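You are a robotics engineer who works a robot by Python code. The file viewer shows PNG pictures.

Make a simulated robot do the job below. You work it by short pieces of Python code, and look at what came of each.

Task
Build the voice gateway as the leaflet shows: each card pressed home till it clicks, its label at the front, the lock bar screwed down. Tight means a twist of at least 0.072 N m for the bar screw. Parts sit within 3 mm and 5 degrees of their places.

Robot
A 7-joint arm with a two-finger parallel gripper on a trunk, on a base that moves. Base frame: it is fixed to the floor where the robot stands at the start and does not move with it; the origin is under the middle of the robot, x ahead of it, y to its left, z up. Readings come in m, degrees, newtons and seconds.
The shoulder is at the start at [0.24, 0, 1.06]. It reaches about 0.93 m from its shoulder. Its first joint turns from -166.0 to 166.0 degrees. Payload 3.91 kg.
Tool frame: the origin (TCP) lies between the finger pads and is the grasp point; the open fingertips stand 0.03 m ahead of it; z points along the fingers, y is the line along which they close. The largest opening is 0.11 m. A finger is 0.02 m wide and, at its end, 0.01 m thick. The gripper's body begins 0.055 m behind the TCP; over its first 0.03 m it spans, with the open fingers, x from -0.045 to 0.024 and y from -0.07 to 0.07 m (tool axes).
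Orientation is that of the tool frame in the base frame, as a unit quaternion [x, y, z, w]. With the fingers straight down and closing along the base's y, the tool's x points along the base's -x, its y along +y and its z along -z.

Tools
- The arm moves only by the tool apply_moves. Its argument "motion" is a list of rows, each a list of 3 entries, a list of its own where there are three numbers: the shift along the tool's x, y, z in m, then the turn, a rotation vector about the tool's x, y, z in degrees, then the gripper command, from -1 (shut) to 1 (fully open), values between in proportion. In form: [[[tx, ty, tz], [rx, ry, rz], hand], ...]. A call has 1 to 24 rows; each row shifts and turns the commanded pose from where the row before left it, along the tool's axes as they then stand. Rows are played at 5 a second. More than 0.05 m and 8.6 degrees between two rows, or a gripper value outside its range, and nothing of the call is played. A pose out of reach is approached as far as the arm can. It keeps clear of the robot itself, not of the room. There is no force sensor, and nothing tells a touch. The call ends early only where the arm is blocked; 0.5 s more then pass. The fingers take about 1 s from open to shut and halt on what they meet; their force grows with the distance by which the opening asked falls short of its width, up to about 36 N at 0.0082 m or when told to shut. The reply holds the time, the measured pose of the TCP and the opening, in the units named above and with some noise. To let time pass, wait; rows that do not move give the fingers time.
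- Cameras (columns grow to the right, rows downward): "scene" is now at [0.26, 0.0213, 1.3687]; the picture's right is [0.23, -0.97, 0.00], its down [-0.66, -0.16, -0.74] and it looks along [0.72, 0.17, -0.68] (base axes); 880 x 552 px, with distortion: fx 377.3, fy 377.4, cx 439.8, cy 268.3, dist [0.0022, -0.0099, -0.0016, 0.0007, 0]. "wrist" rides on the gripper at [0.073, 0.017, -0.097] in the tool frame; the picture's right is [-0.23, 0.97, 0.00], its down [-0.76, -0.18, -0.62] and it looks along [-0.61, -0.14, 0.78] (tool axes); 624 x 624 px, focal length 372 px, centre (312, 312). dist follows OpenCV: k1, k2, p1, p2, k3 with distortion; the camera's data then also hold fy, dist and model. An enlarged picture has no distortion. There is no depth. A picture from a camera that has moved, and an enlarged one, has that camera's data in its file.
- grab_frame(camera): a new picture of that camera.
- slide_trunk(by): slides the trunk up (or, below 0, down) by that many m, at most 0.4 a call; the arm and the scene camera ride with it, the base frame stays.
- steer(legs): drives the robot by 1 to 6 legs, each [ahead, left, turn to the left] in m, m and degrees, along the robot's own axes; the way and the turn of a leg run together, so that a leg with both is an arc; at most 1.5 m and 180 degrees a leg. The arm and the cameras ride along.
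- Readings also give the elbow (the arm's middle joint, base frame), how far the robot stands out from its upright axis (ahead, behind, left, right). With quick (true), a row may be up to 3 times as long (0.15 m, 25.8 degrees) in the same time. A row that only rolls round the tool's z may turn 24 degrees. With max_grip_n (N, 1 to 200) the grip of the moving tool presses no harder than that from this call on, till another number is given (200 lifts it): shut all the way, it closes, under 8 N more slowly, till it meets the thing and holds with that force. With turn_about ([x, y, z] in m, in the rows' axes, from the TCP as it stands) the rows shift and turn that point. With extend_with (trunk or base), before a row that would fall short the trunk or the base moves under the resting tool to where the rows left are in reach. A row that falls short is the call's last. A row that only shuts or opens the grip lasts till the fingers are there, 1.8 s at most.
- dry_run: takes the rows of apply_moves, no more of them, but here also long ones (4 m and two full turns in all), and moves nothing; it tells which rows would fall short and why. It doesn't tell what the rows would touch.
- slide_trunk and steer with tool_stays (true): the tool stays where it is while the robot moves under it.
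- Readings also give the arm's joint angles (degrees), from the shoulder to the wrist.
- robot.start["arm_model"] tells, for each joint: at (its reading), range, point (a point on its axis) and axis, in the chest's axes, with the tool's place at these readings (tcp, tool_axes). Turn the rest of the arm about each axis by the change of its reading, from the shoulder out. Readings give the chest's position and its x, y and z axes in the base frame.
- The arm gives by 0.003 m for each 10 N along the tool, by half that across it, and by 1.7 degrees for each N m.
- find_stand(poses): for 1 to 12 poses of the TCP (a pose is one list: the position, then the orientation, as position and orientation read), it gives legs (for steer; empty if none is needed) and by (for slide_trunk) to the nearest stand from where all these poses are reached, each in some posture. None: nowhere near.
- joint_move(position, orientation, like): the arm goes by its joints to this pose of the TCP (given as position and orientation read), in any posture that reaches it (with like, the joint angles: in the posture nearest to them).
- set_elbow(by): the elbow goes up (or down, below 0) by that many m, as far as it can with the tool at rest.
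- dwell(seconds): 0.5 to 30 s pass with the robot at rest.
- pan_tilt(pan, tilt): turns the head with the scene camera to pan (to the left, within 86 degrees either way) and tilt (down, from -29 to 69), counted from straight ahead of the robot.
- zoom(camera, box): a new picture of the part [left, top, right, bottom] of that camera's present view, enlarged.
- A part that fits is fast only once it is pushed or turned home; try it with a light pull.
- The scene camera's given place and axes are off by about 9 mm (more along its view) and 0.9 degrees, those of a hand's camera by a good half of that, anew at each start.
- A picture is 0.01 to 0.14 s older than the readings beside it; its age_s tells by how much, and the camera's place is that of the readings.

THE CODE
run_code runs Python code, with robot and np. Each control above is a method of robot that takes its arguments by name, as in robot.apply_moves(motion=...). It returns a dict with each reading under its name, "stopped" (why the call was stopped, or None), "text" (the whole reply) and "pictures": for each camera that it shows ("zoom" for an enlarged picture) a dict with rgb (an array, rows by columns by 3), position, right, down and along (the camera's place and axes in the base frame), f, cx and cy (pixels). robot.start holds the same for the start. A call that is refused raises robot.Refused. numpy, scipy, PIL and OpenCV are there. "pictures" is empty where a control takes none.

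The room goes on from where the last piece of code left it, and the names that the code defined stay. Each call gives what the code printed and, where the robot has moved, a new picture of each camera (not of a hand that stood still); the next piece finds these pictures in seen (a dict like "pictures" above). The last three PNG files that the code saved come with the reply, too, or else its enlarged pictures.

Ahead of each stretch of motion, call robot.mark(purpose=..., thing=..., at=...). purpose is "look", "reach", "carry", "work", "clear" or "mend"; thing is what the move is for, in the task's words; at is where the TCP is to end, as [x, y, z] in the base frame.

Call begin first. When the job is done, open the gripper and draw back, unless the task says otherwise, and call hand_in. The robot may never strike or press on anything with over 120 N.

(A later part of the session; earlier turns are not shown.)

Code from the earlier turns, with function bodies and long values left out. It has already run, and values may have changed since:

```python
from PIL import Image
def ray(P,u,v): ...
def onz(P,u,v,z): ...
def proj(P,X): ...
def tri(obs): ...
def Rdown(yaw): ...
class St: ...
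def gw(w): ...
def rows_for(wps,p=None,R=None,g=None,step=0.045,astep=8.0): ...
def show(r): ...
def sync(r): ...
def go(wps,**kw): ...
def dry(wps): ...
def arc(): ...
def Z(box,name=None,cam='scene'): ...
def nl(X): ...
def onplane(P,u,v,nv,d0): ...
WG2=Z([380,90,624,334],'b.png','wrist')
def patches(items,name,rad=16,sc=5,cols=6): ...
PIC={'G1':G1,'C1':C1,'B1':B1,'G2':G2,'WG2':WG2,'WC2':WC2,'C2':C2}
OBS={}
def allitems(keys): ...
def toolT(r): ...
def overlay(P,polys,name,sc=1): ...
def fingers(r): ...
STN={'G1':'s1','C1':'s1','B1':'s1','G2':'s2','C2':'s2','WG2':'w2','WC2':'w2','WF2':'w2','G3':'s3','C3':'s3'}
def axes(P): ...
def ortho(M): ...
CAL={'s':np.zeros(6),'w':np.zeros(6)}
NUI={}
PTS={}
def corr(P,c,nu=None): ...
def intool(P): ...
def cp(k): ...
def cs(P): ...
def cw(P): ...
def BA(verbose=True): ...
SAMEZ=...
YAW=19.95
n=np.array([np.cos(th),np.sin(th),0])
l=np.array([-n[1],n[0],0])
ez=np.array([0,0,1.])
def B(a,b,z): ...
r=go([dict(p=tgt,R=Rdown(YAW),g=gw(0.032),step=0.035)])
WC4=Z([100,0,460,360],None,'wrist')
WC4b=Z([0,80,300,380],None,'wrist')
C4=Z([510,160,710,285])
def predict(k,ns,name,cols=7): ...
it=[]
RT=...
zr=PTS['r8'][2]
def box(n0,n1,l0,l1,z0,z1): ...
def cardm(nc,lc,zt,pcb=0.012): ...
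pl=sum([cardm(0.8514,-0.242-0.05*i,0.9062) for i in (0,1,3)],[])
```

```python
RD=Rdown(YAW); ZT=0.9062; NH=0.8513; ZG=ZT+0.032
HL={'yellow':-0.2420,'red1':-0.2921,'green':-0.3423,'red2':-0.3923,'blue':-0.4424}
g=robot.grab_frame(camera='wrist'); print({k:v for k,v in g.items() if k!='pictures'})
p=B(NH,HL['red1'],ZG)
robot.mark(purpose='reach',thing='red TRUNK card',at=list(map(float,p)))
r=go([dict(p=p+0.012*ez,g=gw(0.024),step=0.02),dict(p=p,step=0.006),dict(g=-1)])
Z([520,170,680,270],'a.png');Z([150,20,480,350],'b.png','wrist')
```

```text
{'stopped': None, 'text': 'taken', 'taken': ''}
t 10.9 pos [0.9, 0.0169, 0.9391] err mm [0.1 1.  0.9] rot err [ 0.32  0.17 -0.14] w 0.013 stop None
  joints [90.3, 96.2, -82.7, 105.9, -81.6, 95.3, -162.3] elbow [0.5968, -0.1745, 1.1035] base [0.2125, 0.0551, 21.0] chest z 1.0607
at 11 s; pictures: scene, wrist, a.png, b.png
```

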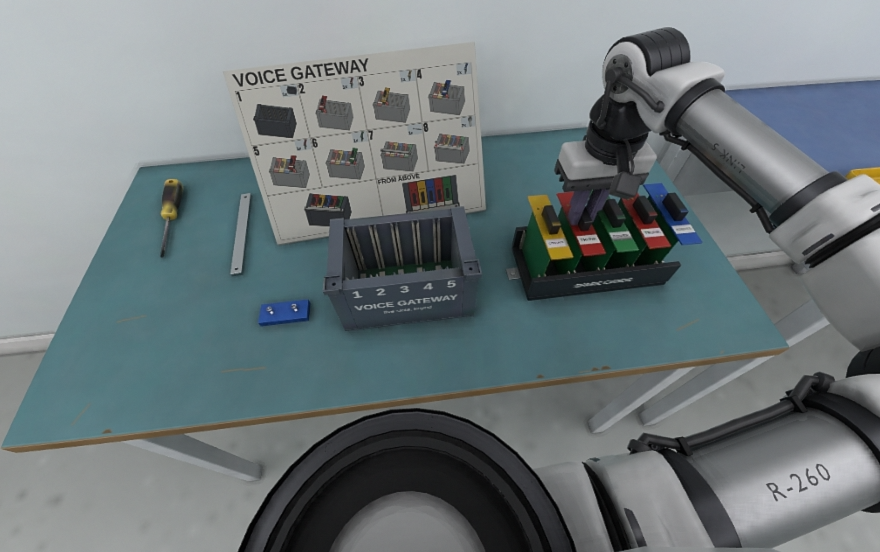

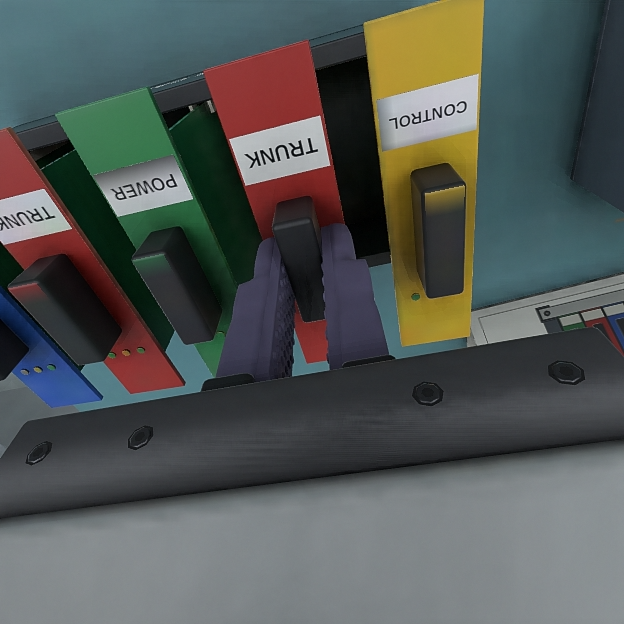

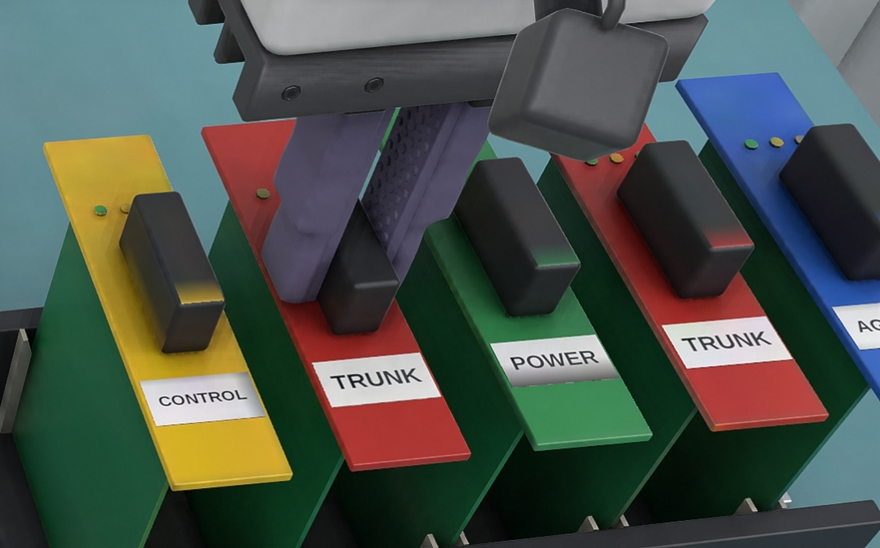

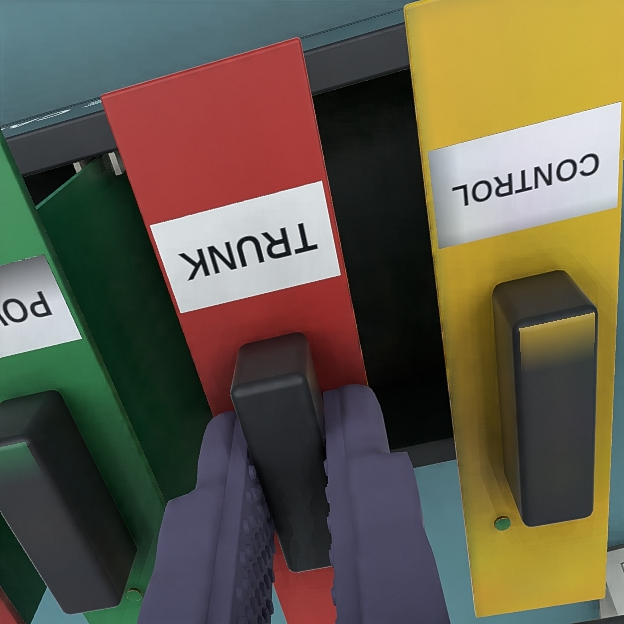

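```python
W5=seen['wrist'];R5=r
WC5=Z([150,0,500,350],None,'wrist'); WC5b=Z([0,100,310,410],None,'wrist'); PIC.update(WC5=WC5,WC5b=WC5b); STN.update(WC5='w5',WC5b='w5')
it=predict('WC5',['c1FR','c1RL','c2FL','c2FR','c3FL'],0)+predict('WC5b',['c3FR','c4FL','c4led','c5RL','c5led','c4RL','c4RR'],0); patches(it,'a.png',cols=7,rad=14)
NG=0.8410; SL=[0.0599,0.0258,-0.0083,-0.0424,-0.0765]
robot.mark(purpose='carry',thing='red TRUNK card',at=list(map(float,B(NG,SL[0],ZG))))
l0=HL['red1']
r=go([dict(p=B(NH,l0,ZG+0.015),step=0.015),dict(p=B(NH,l0,ZG+0.125),step=0.03),dict(p=B(NH,l0+0.008,ZG+0.15)),dict(p=B(NH,l0+0.04,ZG+0.16)),dict(p=B(NG,SL[0]-0.04,ZG+0.155)),dict(p=B(NG,SL[0]-0.01,ZG+0.147)),dict(p=B(NG,SL[0],ZG+0.14))])
```

```text
WC5 {'c1FR': (385.0, 43.0), 'c1RL': (570.0, 600.0), 'c2FL': (278.0, 76.0), 'c2FR': (93.0, 131.0), 'c3FL': (-3.0, 159.0)}
WC5b {'c3FR': (114.0, 32.0), 'c4FL': (17.0, 60.0), 'c4led': (284.0, 505.0), 'c5RL': (206.0, 605.0), 'c5led': (104.0, 540.0), 'c4RL': (372.0, 576.0), 'c4RR': (264.0, 592.0)}
t 14.6 pos [0.7701, 0.3444, 1.0785] err mm [0.  1.1 0.3] rot err [-0.23 -0.04 -0.03] w 0.0135 stop None
  joints [55.1, 113.4, -68.4, 114.5, -59.6, 98.3, -112.5] elbow [0.7261, -0.0106, 1.2141] base [0.2126, 0.0551, 21.0] chest z 1.0603
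at 15 s; pictures: scene, wrist, a.png
```

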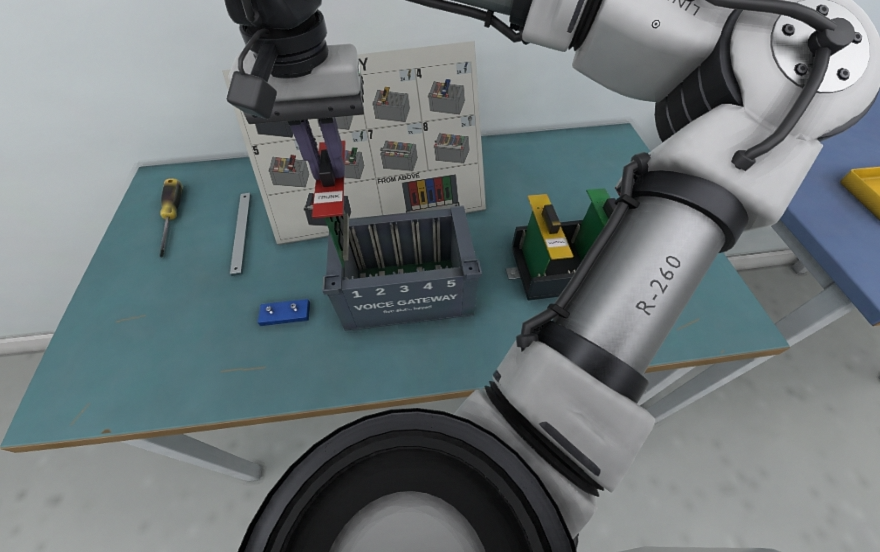

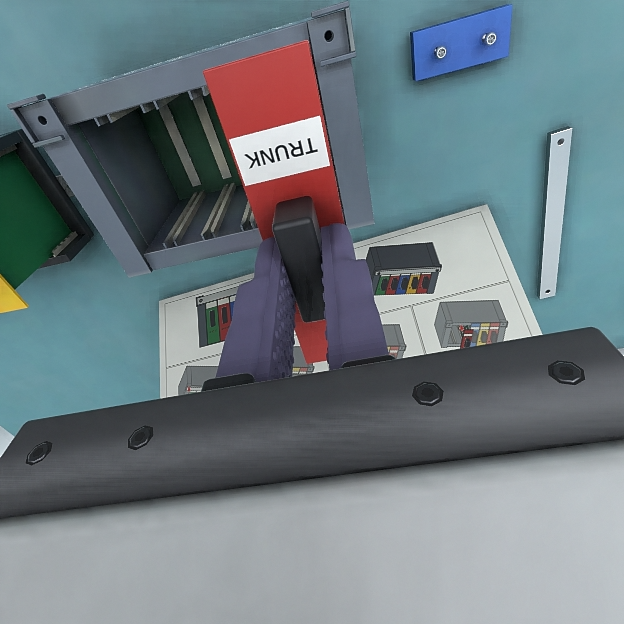

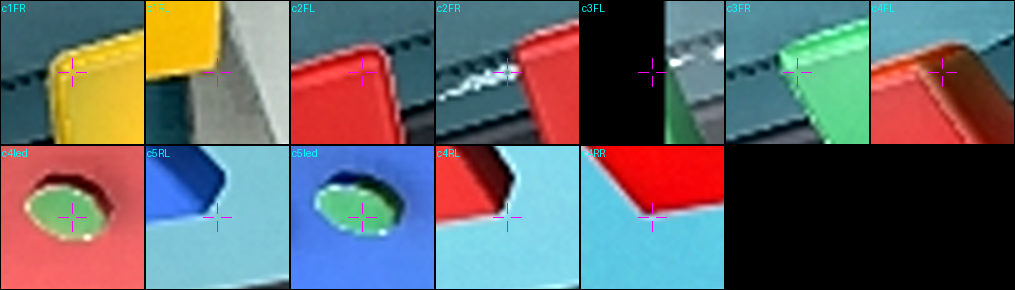

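```python
R6=r;W6=seen['wrist']
OBS['WC5']=dict(c1FR=(381.8,40.5),c1RL=(569.7,599)); OBS['WC5b']=dict(c3FR=(111,29.5),c4FL=(13,57.5),c4led=(282.6,504.2),c5RL=(203.5,604.5),c5led=(102.7,538.4),c4RL=(370,575.3),c4RR=(262.5,591.5))
WG6=Z([0,0,380,300],None,'wrist'); WS6=Z([390,0,530,140],None,'wrist'); WB6=Z([450,115,624,305],None,'wrist')
G6=Z([260,130,420,310]); PIC.update(WG6=WG6,WS6=WS6,WB6=WB6,G6=G6); STN.update(WG6='w6',WS6='w6',WB6='w6',G6='s3')
it=predict('WG6',['hL','hR','gRL','gRR','gRRi','r6','r7','r8','r9'],0); patches(it,'a.png',cols=9,rad=12)
def toolnl(r): 
    p,R=toolT(r); return nl(p),np.degrees((R*RD.inv()).as_rotvec())@np.array([n,l,ez]).T
print(toolnl(R5),toolnl(R6))
def cardm(nc,lc,zt,pcb=0.008,H=0.102):
    return box(nc-0.066,nc+0.066,lc-0.016,lc+0.016,zt-0.002,zt)+box(nc-0.05,nc+0.05,lc+pcb-0.0008,lc+pcb+0.0008,zt-H,zt-0.002)
def held(r,rg,pl):
    p0,R0=toolT(rg);p1,R1=toolT(r); return [[p1+(R1*R0.inv()).apply(X-p0) for X in q] for q in pl]
pl=held(R6,R5,cardm(NH,l0,ZT))+[[PTS['r%d'%i]] for i in range(10)]
G6b=Z([300,170,380,300]); Image.fromarray(G6b['rgb'][:,250:630]).resize((760,1096),Image.BICUBIC).save('c.png')
overlay(corr(G6b,CAL['s'],NUI['s3']),pl,'b.png',2)
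```

```text
WG6 {'hL': (544.0, 57.0), 'hR': (72.0, 196.0), 'gRL': (619.0, 367.0), 'gRR': (214.0, 456.0), 'gRRi': (252.0, 447.0), 'r6': (351.0, 381.0), 'r7': (333.0, 385.0), 'r8': (288.0, 394.0), 'r9': (270.0, 399.0)}
(array([ 0.8518, -0.2912,  0.9391]), array([ 0.3585,  0.0533, -0.1398])) (array([0.8414, 0.061 , 1.0785]), array([-0.2257,  0.0397, -0.027 ]))
at 15 s; pictures: a.png, c.png, b.png
```

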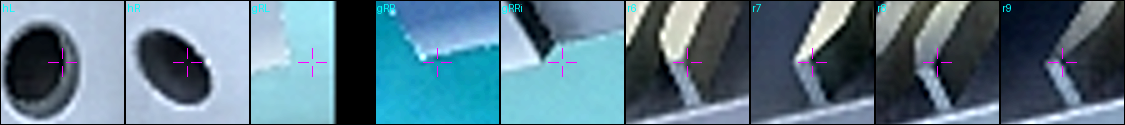

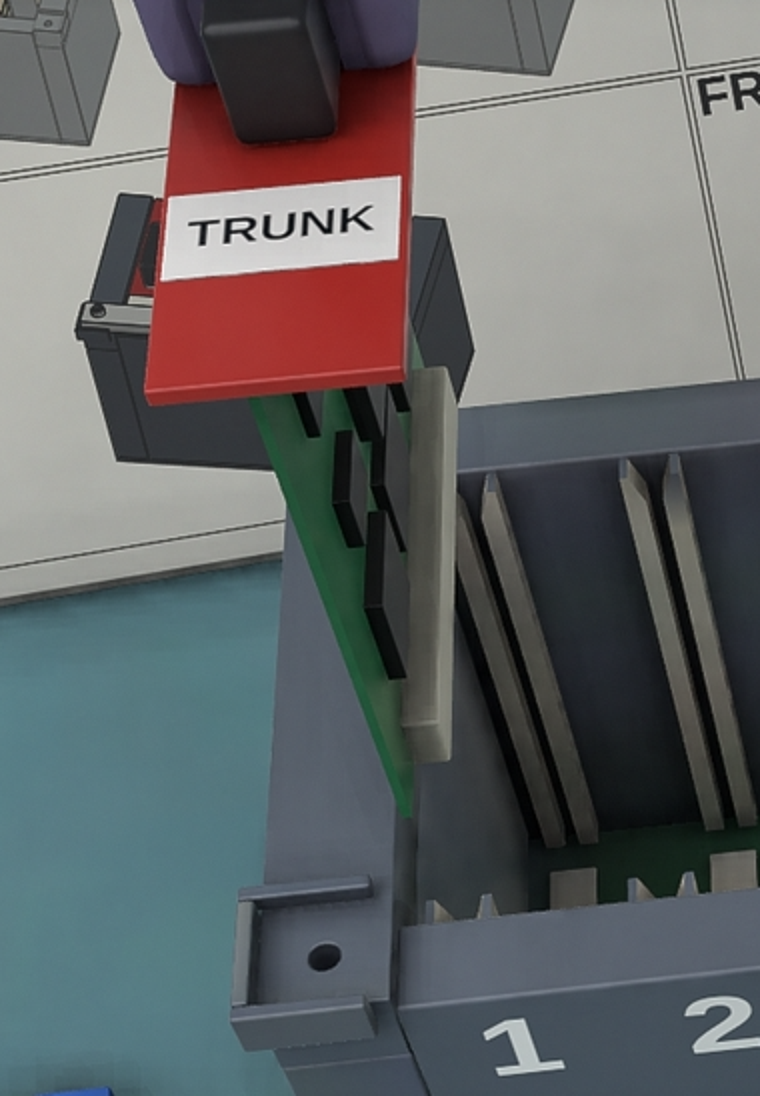

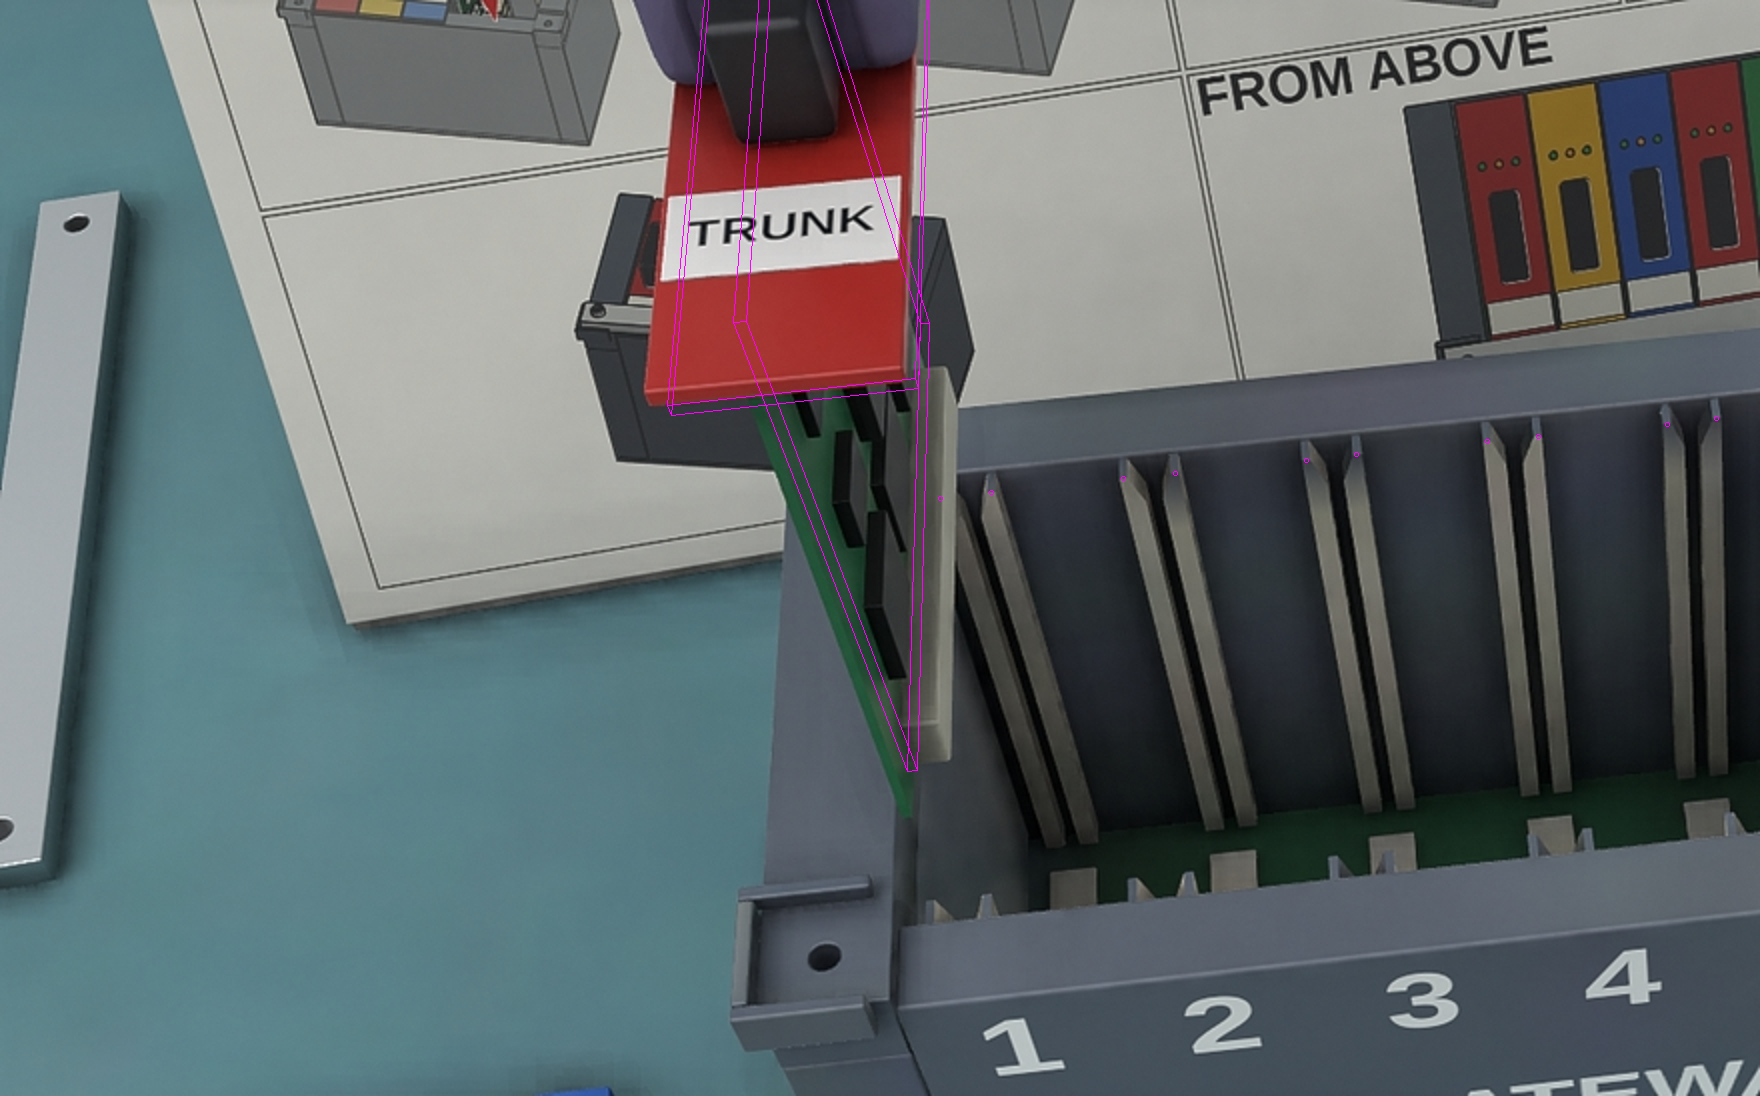

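```python
OBS['WG6']=dict(hL=(540.2,58.2),hR=(69.4,196.8),gRL=(614.4,367.4),gRR=(211.2,455.6),gRRi=(248.6,447.4),r6=(348.8,381),r7=(331.2,385.2),r8=(285.2,394.8),r9=(268.2,399.6))
WC6=Z([150,0,500,350],None,'wrist'); PIC.update(WC6=WC6,G6b=G6b); STN.update(WC6='w6',G6b='s3')
OBS['WC6']=dict(k6FL=(280.5,73),k6FR=(96,128)); OBS['G6b']=dict(k6FL=(322.8,195.3),k6FR=(450.8,183.3),hL=(411.8,478.3))
B3=Z([140,170,330,335]); PIC['B3']=B3; STN['B3']='s3'
patches(allitems(['WC6','G6b']),'a.png')
BA()
Q=cp('G6b'); nf=nl(PTS['k6FL'])[0]
print('pcb corner',nl(onplane(Q,453.8,408.3,n,nf+0.016)))
Image.fromarray(np.hstack([WS6['rgb'],WB6['rgb']])).save('b.png'); Image.fromarray(B3['rgb']).save('c.png')
```

```text
rms 0.3695101639673866 big []
s [ 6.5 -0.1  7.8] [-0.1  -0.36  0.77] sd [1.  1.2 1.2] [0.13 0.11 0.09]
w [ 0.4  2.6 -3.9] [-0.33  0.42  0.45] sd [0.3 0.5 1. ] [0.15 0.09 0.09]
finger [0.0055 0.8078 0.0381]
bolt [ 0.8502 -0.202   0.7855] [1.2 0.4 1.7]
c1FL [ 0.7849 -0.2259  0.9068] [0.6 0.3 1.1]
c1FR [ 0.7846 -0.2584  0.9064] [0.6 0.3 1.1]
c1RL [ 0.9167 -0.2257  0.9068] [0.8 0.4 1.1]
c1led [ 0.8858 -0.2342  0.908 ] [0.8 0.4 1.2]
c2FL [ 0.7848 -0.276   0.9069] [0.6 0.4 1.1]
c2FR [ 0.7849 -0.3084  0.9067] [0.6 0.4 1.1]
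c3FL [ 0.785  -0.3261  0.9069] [0.6 0.4 1.1]
c3FR [ 0.7849 -0.3583  0.9067] [0.6 0.4 1.1]
c3led [ 0.8858 -0.3344  0.908 ] [1.7 0.6 1.6]
c4FL [ 0.7849 -0.376   0.907 ] [0.6 0.5 1.1]
c4RL [ 0.9167 -0.3763  0.9068] [1.  0.5 1.1]
c4RR [ 0.9159 -0.4078  0.9066] [1.  0.6 1.1]
c4led [ 0.8855 -0.3841  0.9085] [1.1 0.6 1.3]
c5RL [ 0.9166 -0.4261  0.9068] [1.  0.6 1.1]
c5led [ 0.8853 -0.4338  0.9086] [1.1 0.7 1.3]
gRL [0.908  0.0988 0.9073] [0.9 0.7 1.3]
gRLi [0.9079 0.0769 0.9072] [1.  0.7 1.3]
gRR [ 0.9083 -0.1171  0.9072] [0.9 0.4 1.2]
gRRi [ 0.908  -0.0952  0.9072] [0.9 0.4 1.2]
hL [0.782  0.0877 0.9077] [0.7 0.6 1.1]
hR [ 0.7823 -0.1063  0.9077] [0.6 0.4 1.1]
k6FL [0.775  0.0765 1.048 ] [0.6 0.5 1.2]
k6FR [0.7752 0.0441 1.0474] [0.6 0.4 1.1]
r0 [0.8861 0.0715 0.9034] [0.9 0.7 1.2]
r1 [0.8862 0.062  0.9034] [0.9 0.7 1.2]
r2 [0.8863 0.0376 0.9034] [0.9 0.6 1.2]
r3 [0.8864 0.0279 0.9034] [0.9 0.6 1.2]
r4 [0.8862 0.0034 0.9034] [0.8 0.6 1.2]
r5 [ 0.8863 -0.006   0.9034] [0.8 0.6 1.2]
r6 [ 0.8864 -0.0306  0.9034] [0.7 0.5 1.2]
r7 [ 0.8864 -0.0401  0.9034] [0.7 0.5 1.2]
r8 [ 0.8861 -0.0646  0.9034] [0.7 0.4 1.2]
r9 [ 0.8863 -0.074   0.9034] [0.7 0.4 1.2]
pcb corner [0.791  0.069  0.9316]
at 15 s; pictures: a.png, b.png, c.png
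```

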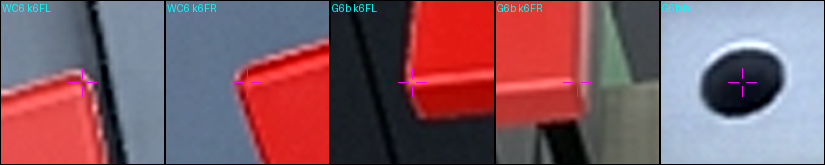

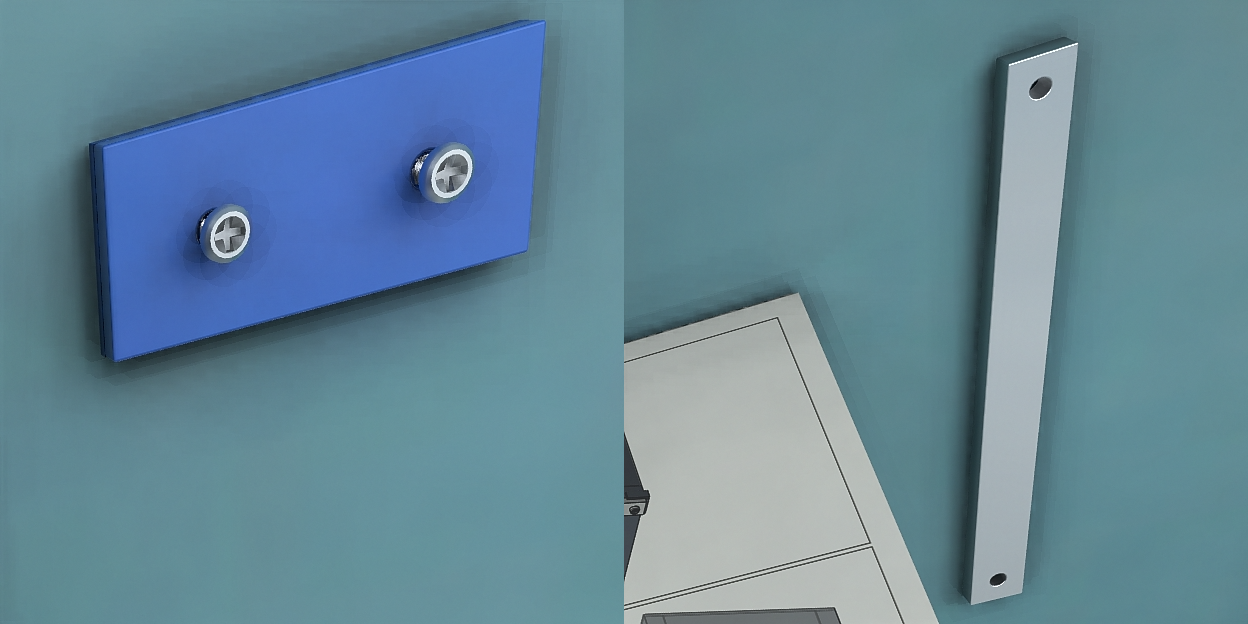

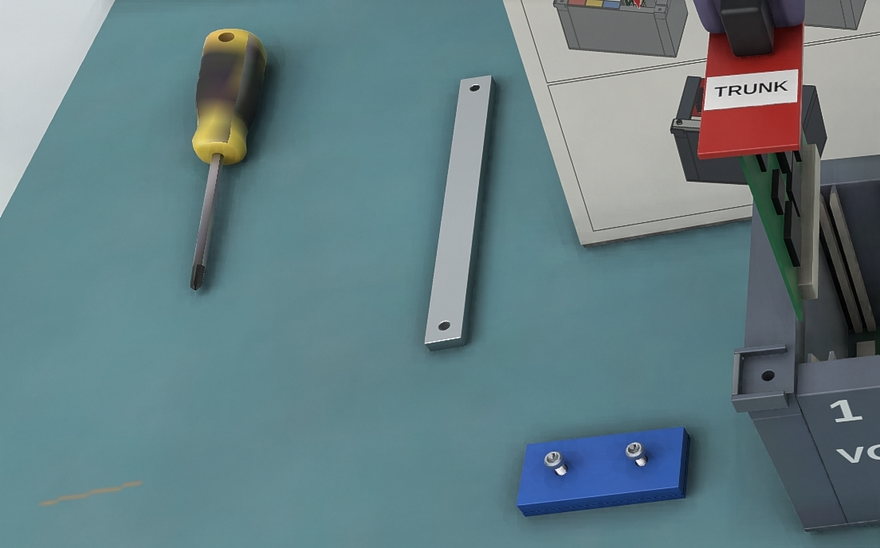

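```python
NG=0.8405; SL=[0.0588+0.0003-0.034*i for i in range(5)]; ZS=0.9072
r=go([dict(p=B(NG,SL[0]-0.0003,ZG+0.1165),step=0.01)]); print(toolnl(r))
G7=Z([300,200,400,300],'a.png')
```

```text
t 15.7 pos [0.7716, 0.3421, 1.0556] err mm [1.6 0.  0.9] rot err [-0.25  0.07 -0.14] w 0.0135 stop None
  joints [55.3, 111.7, -70.5, 117.0, -61.7, 96.3, -111.7] elbow [0.7284, -0.0125, 1.208] base [0.2126, 0.0551, 21.0] chest z 1.0603
(array([0.842 , 0.0583, 1.0556]), array([-0.2059,  0.1526, -0.1398]))
at 16 s; pictures: scene, wrist, a.png
```

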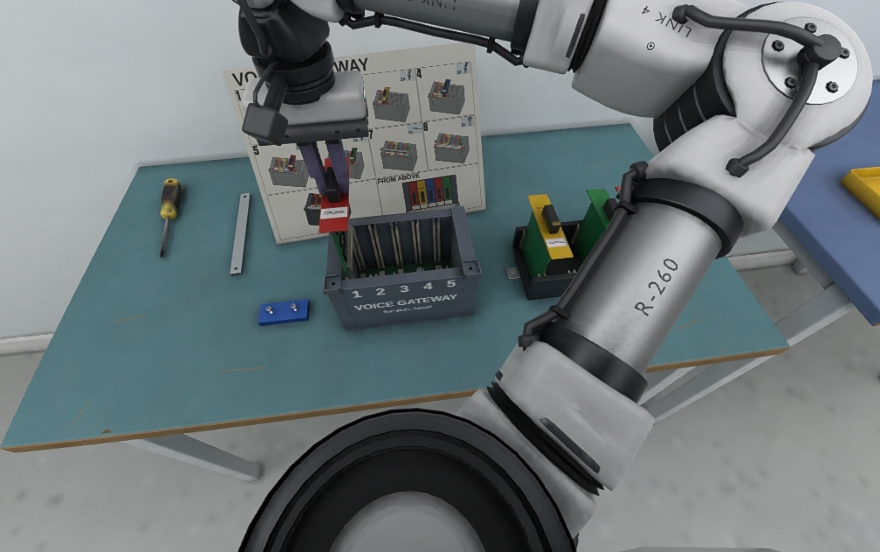

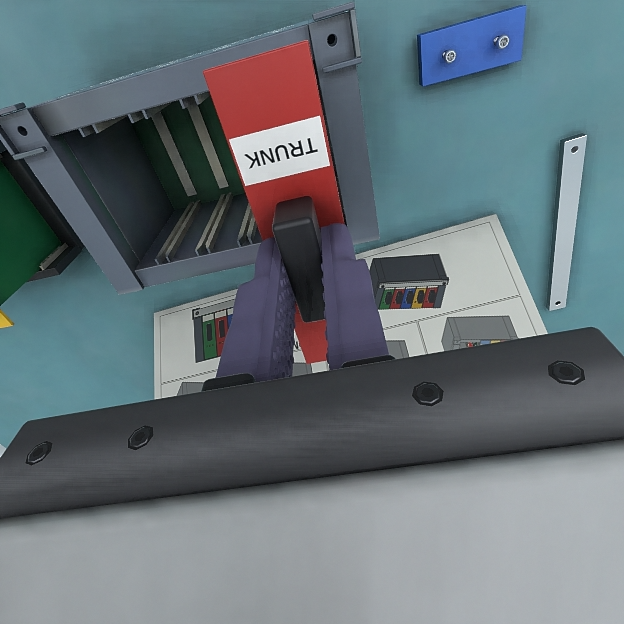

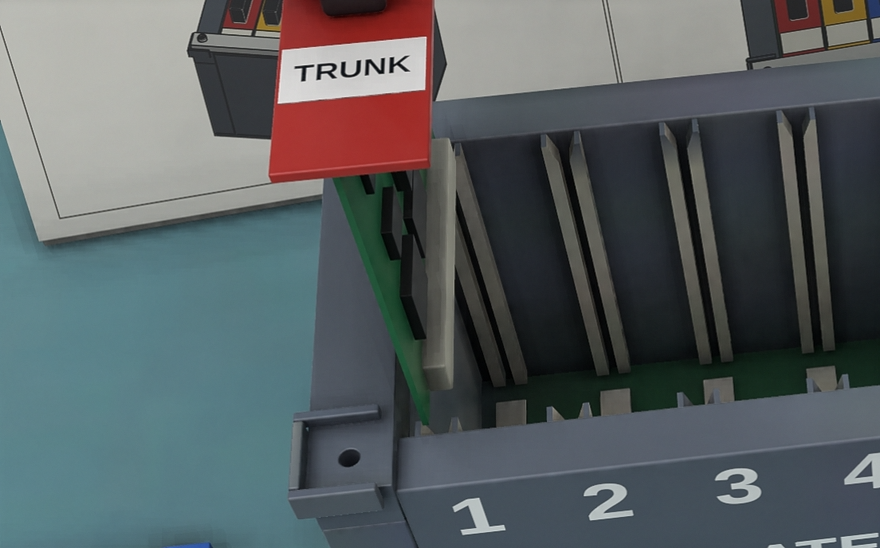

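```python
r=go([dict(p=B(NG-0.001,SL[0]-0.0003,ZG+0.1125)),dict(p=B(NG-0.001,SL[0]-0.0003,ZG+0.095),step=0.006)]); print(toolnl(r))
G7=Z([300,200,400,300],'a.png')
```

```text
t 16.9 pos [0.7707, 0.3426, 1.0333] err mm [1.6 0.9 0.1] rot err [-0.05 -0.36 -0.14] w 0.0135 stop None
  joints [55.7, 110.4, -72.4, 119.3, -64.1, 94.4, -110.8] elbow [0.7286, -0.0147, 1.1965] base [0.2126, 0.0551, 21.0] chest z 1.0603
(array([0.8413, 0.0591, 1.0333]), array([-0.1724, -0.3188, -0.1398]))
at 17 s; pictures: scene, wrist, a.png
```

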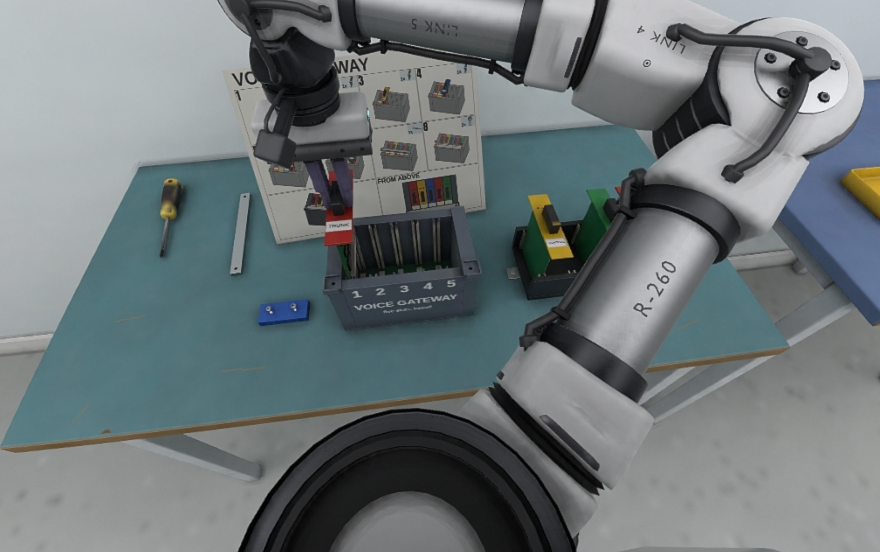

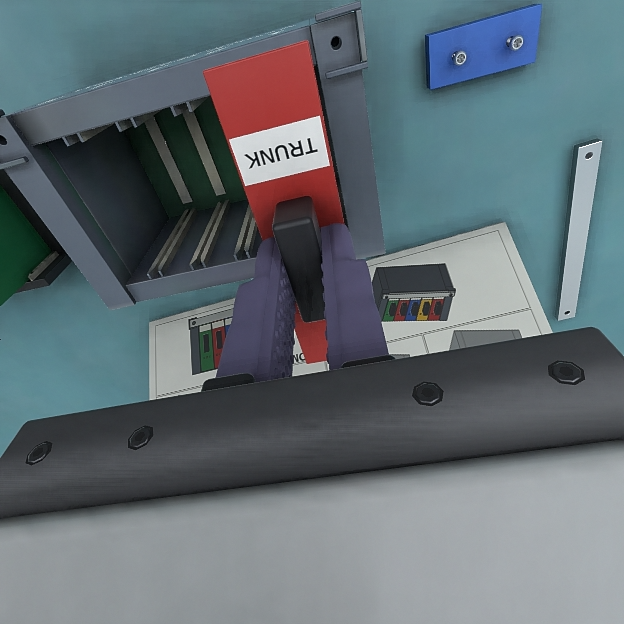

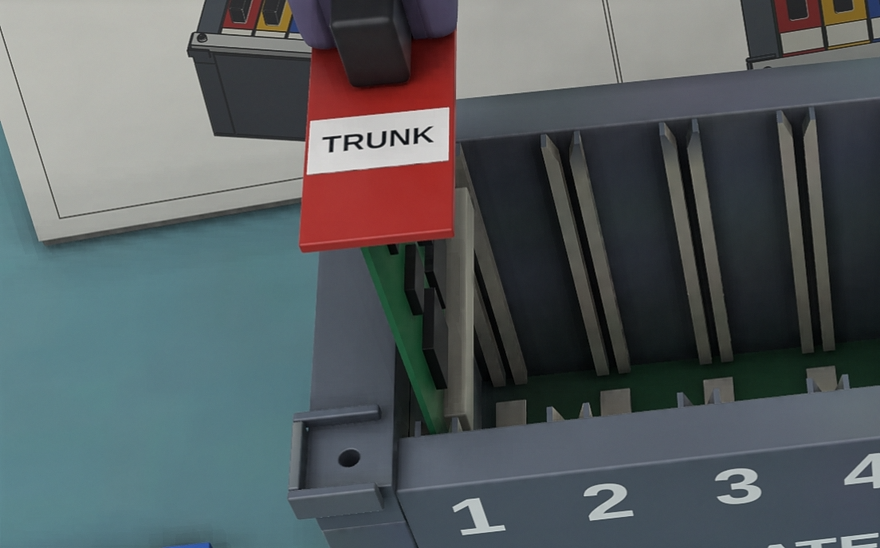

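```python
robot.mark(purpose='work',thing='red TRUNK card',at=list(map(float,B(NG,SL[0],ZG))))
r=go([dict(p=B(NG-0.001,SL[0]-0.0003,ZG+0.015),step=0.016),dict(p=B(NG-0.001,SL[0]-0.0003,ZG-0.002),step=0.005)]); print(toolnl(r))
G7=Z([300,200,400,300],'a.png'); Z([150,0,500,350],'b.png','wrist')
```

```text
t 19.1 pos [0.7695, 0.3415, 0.9417] err mm [ 0.4 -0.2  5.5] rot err [ 0.4  -0.28 -0.14] w 0.0135 stop None
  joints [55.3, 104.1, -83.1, 124.9, -74.8, 87.2, -108.5] elbow [0.7447, -0.0199, 1.1523] base [0.2126, 0.0551, 21.0] chest z 1.0604
(array([0.8398, 0.0585, 0.9417]), array([ 0.2791, -0.3982, -0.1398]))
at 19 s; pictures: scene, wrist, a.png, b.png
```

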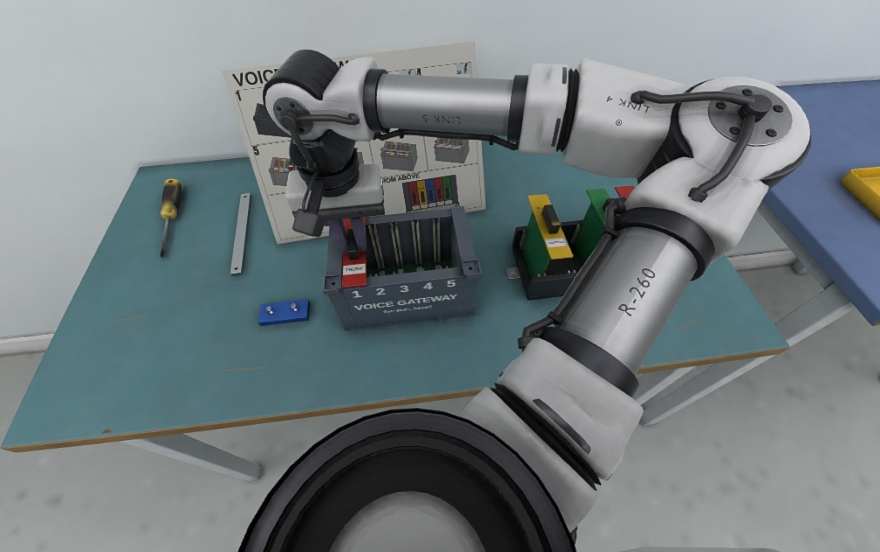

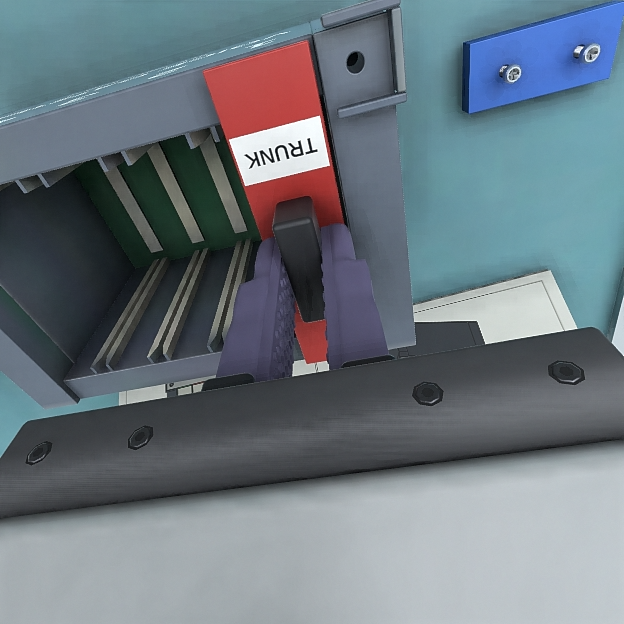

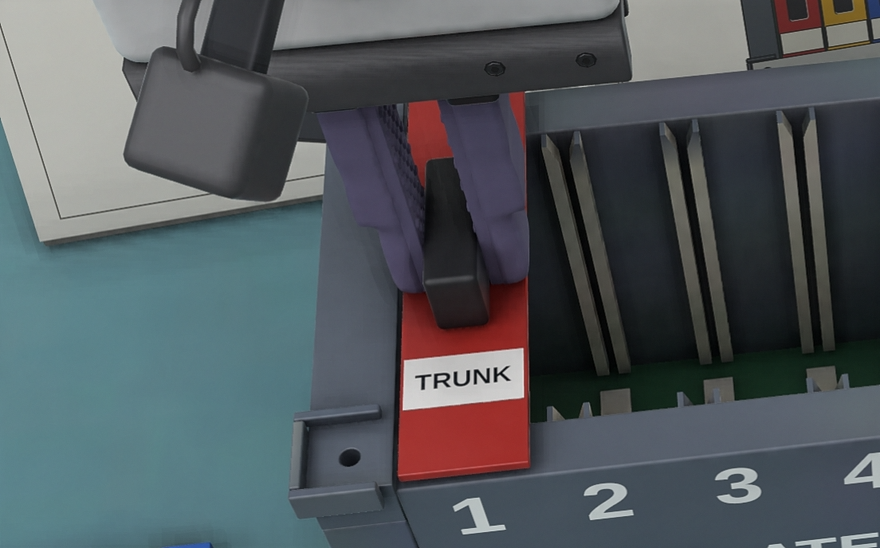

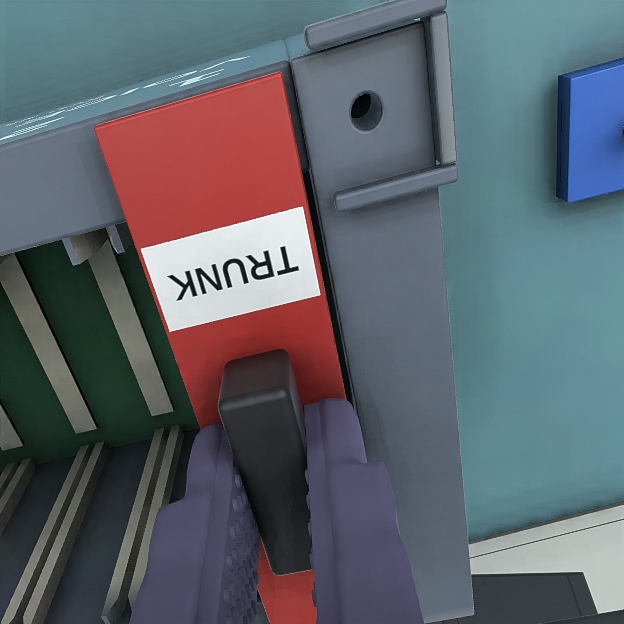

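```python
r=go([dict(p=B(NG-0.001,SL[0]-0.0003,ZG-0.007),step=0.0025)]); print(toolnl(r))
G7=Z([300,200,400,300],'a.png'); Z([150,0,500,350],'b.png','wrist')
```

```text
t 19.8 pos [0.7712, 0.3431, 0.939] err mm [2.1 1.4 7.8] rot err [ 0.23  0.04 -0.03] w 0.0135 stop None
  joints [55.2, 103.9, -83.5, 124.7, -74.9, 87.1, -108.7] elbow [0.7431, -0.0172, 1.1511] base [0.2126, 0.0551, 21.0] chest z 1.0606
(array([0.842 , 0.0594, 0.939 ]), array([ 0.2257, -0.0397, -0.027 ]))
at 20 s; pictures: scene, wrist, a.png, b.png
```

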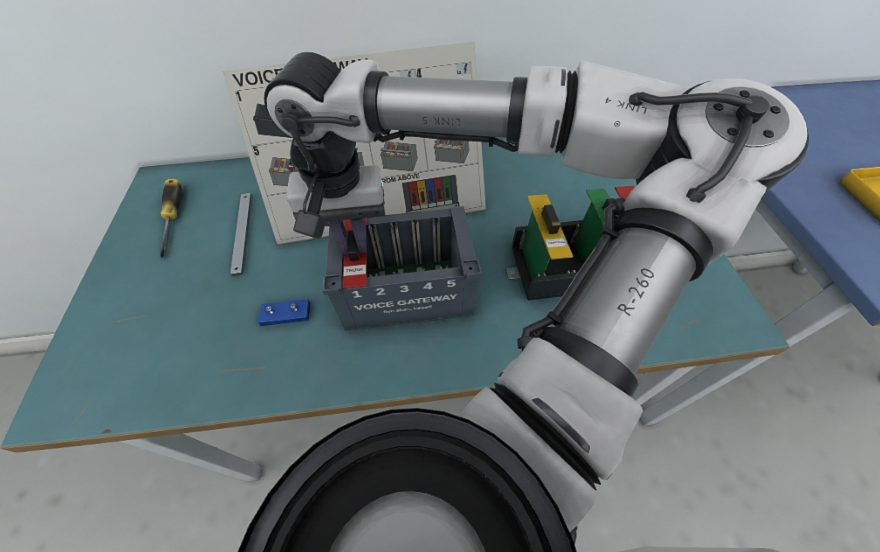

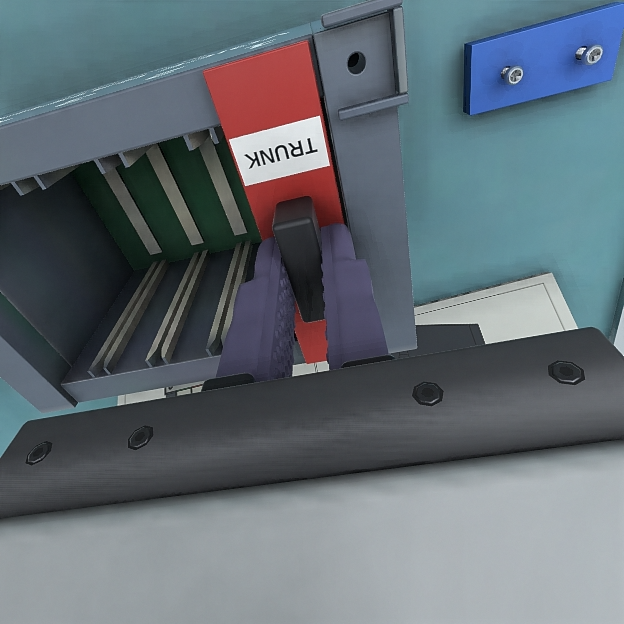

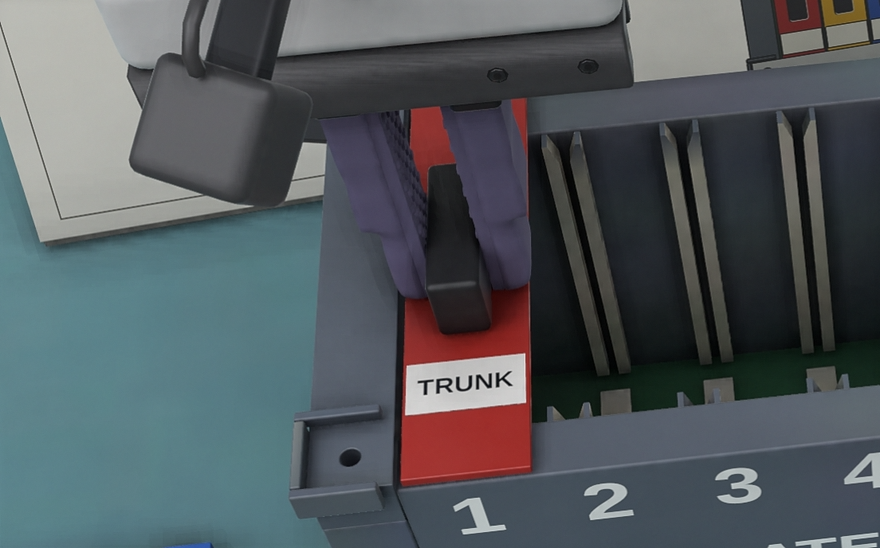

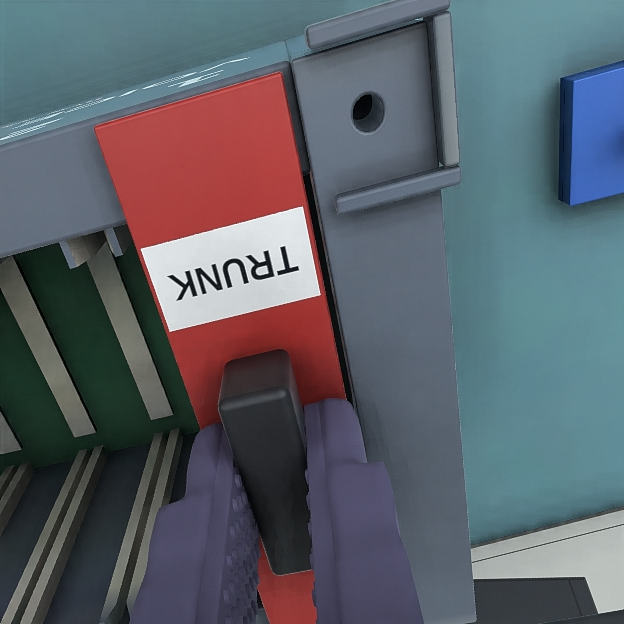

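```python
E0=Z([335,262,375,298])
r=go([dict(p=B(NG-0.001,SL[0]-0.0003,ZG-0.011),step=0.002)]); print(toolnl(r))
E1=Z([335,262,375,298]); print(E1['f'],E1['rgb'].shape)
Image.fromarray(np.hstack([E0['rgb'][:,200:680],E1['rgb'][:,200:680]])).save('a.png')
```

```text
t 20.4 pos [0.7711, 0.3434, 0.9387] err mm [ 2.   1.7 11.5] rot err [ 0.11  0.02 -0.03] w 0.0135 stop None
  joints [55.0, 103.9, -83.7, 124.7, -75.0, 87.2, -108.6] elbow [0.7467, -0.0202, 1.1516] base [0.2126, 0.055, 21.0] chest z 1.0605
(array([0.842 , 0.0597, 0.9387]), array([ 0.1129, -0.0198, -0.027 ]))
5510.7 (548, 880, 3)
at 20 s; pictures: scene, wrist, a.png
```

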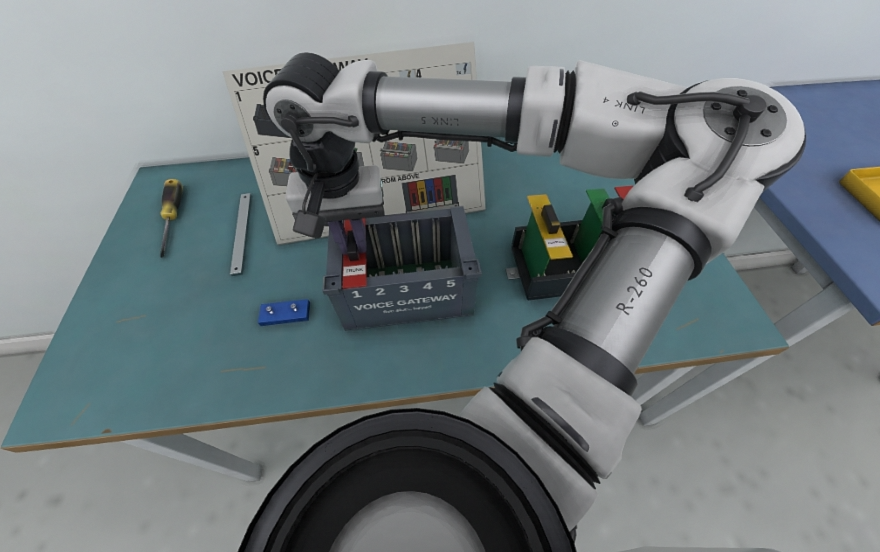

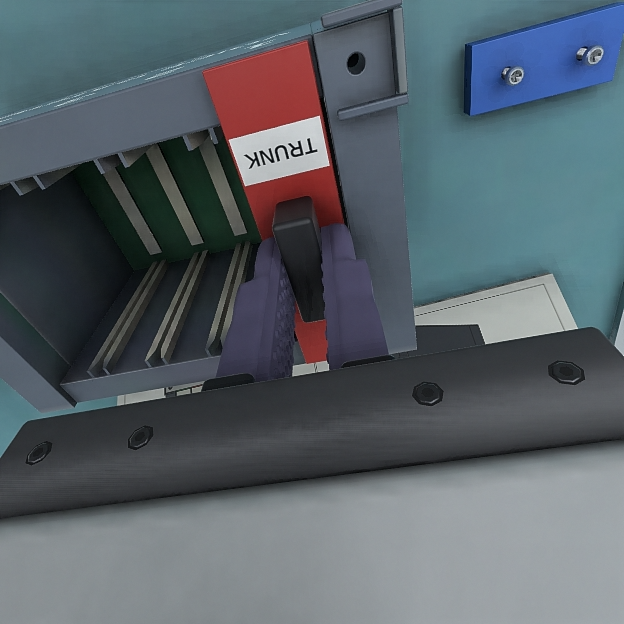

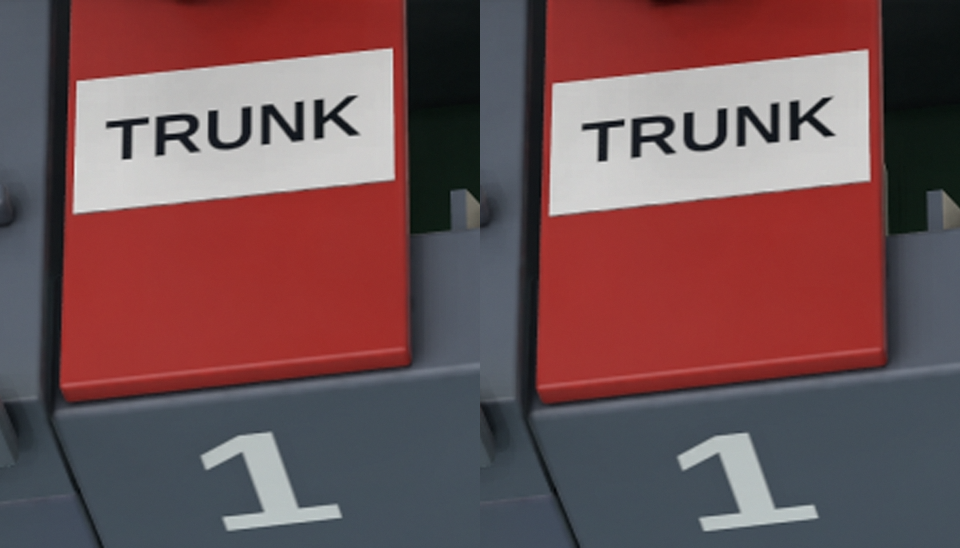

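```python
r=go([dict(p=B(NG,SL[0],ZG+0.003),step=0.007)]); print(toolnl(r))
E2=Z([335,262,375,298])
Image.fromarray(np.hstack([E1['rgb'][:,200:680],E2['rgb'][:,200:680]])).save('a.png')
```

```text
t 21.3 pos [0.7711, 0.3435, 0.9387] err mm [ 1.2  1.2 -2.5] rot err [ 0.    0.   -0.03] w 0.0135 stop None
  joints [55.1, 104.1, -83.4, 124.8, -74.8, 87.2, -108.5] elbow [0.7456, -0.0219, 1.1511] base [0.2125, 0.0551, 21.0] chest z 1.0606
(array([0.842 , 0.0598, 0.9387]), array([ 0.   ,  0.   , -0.027]))
at 21 s; pictures: scene, wrist, a.png
```

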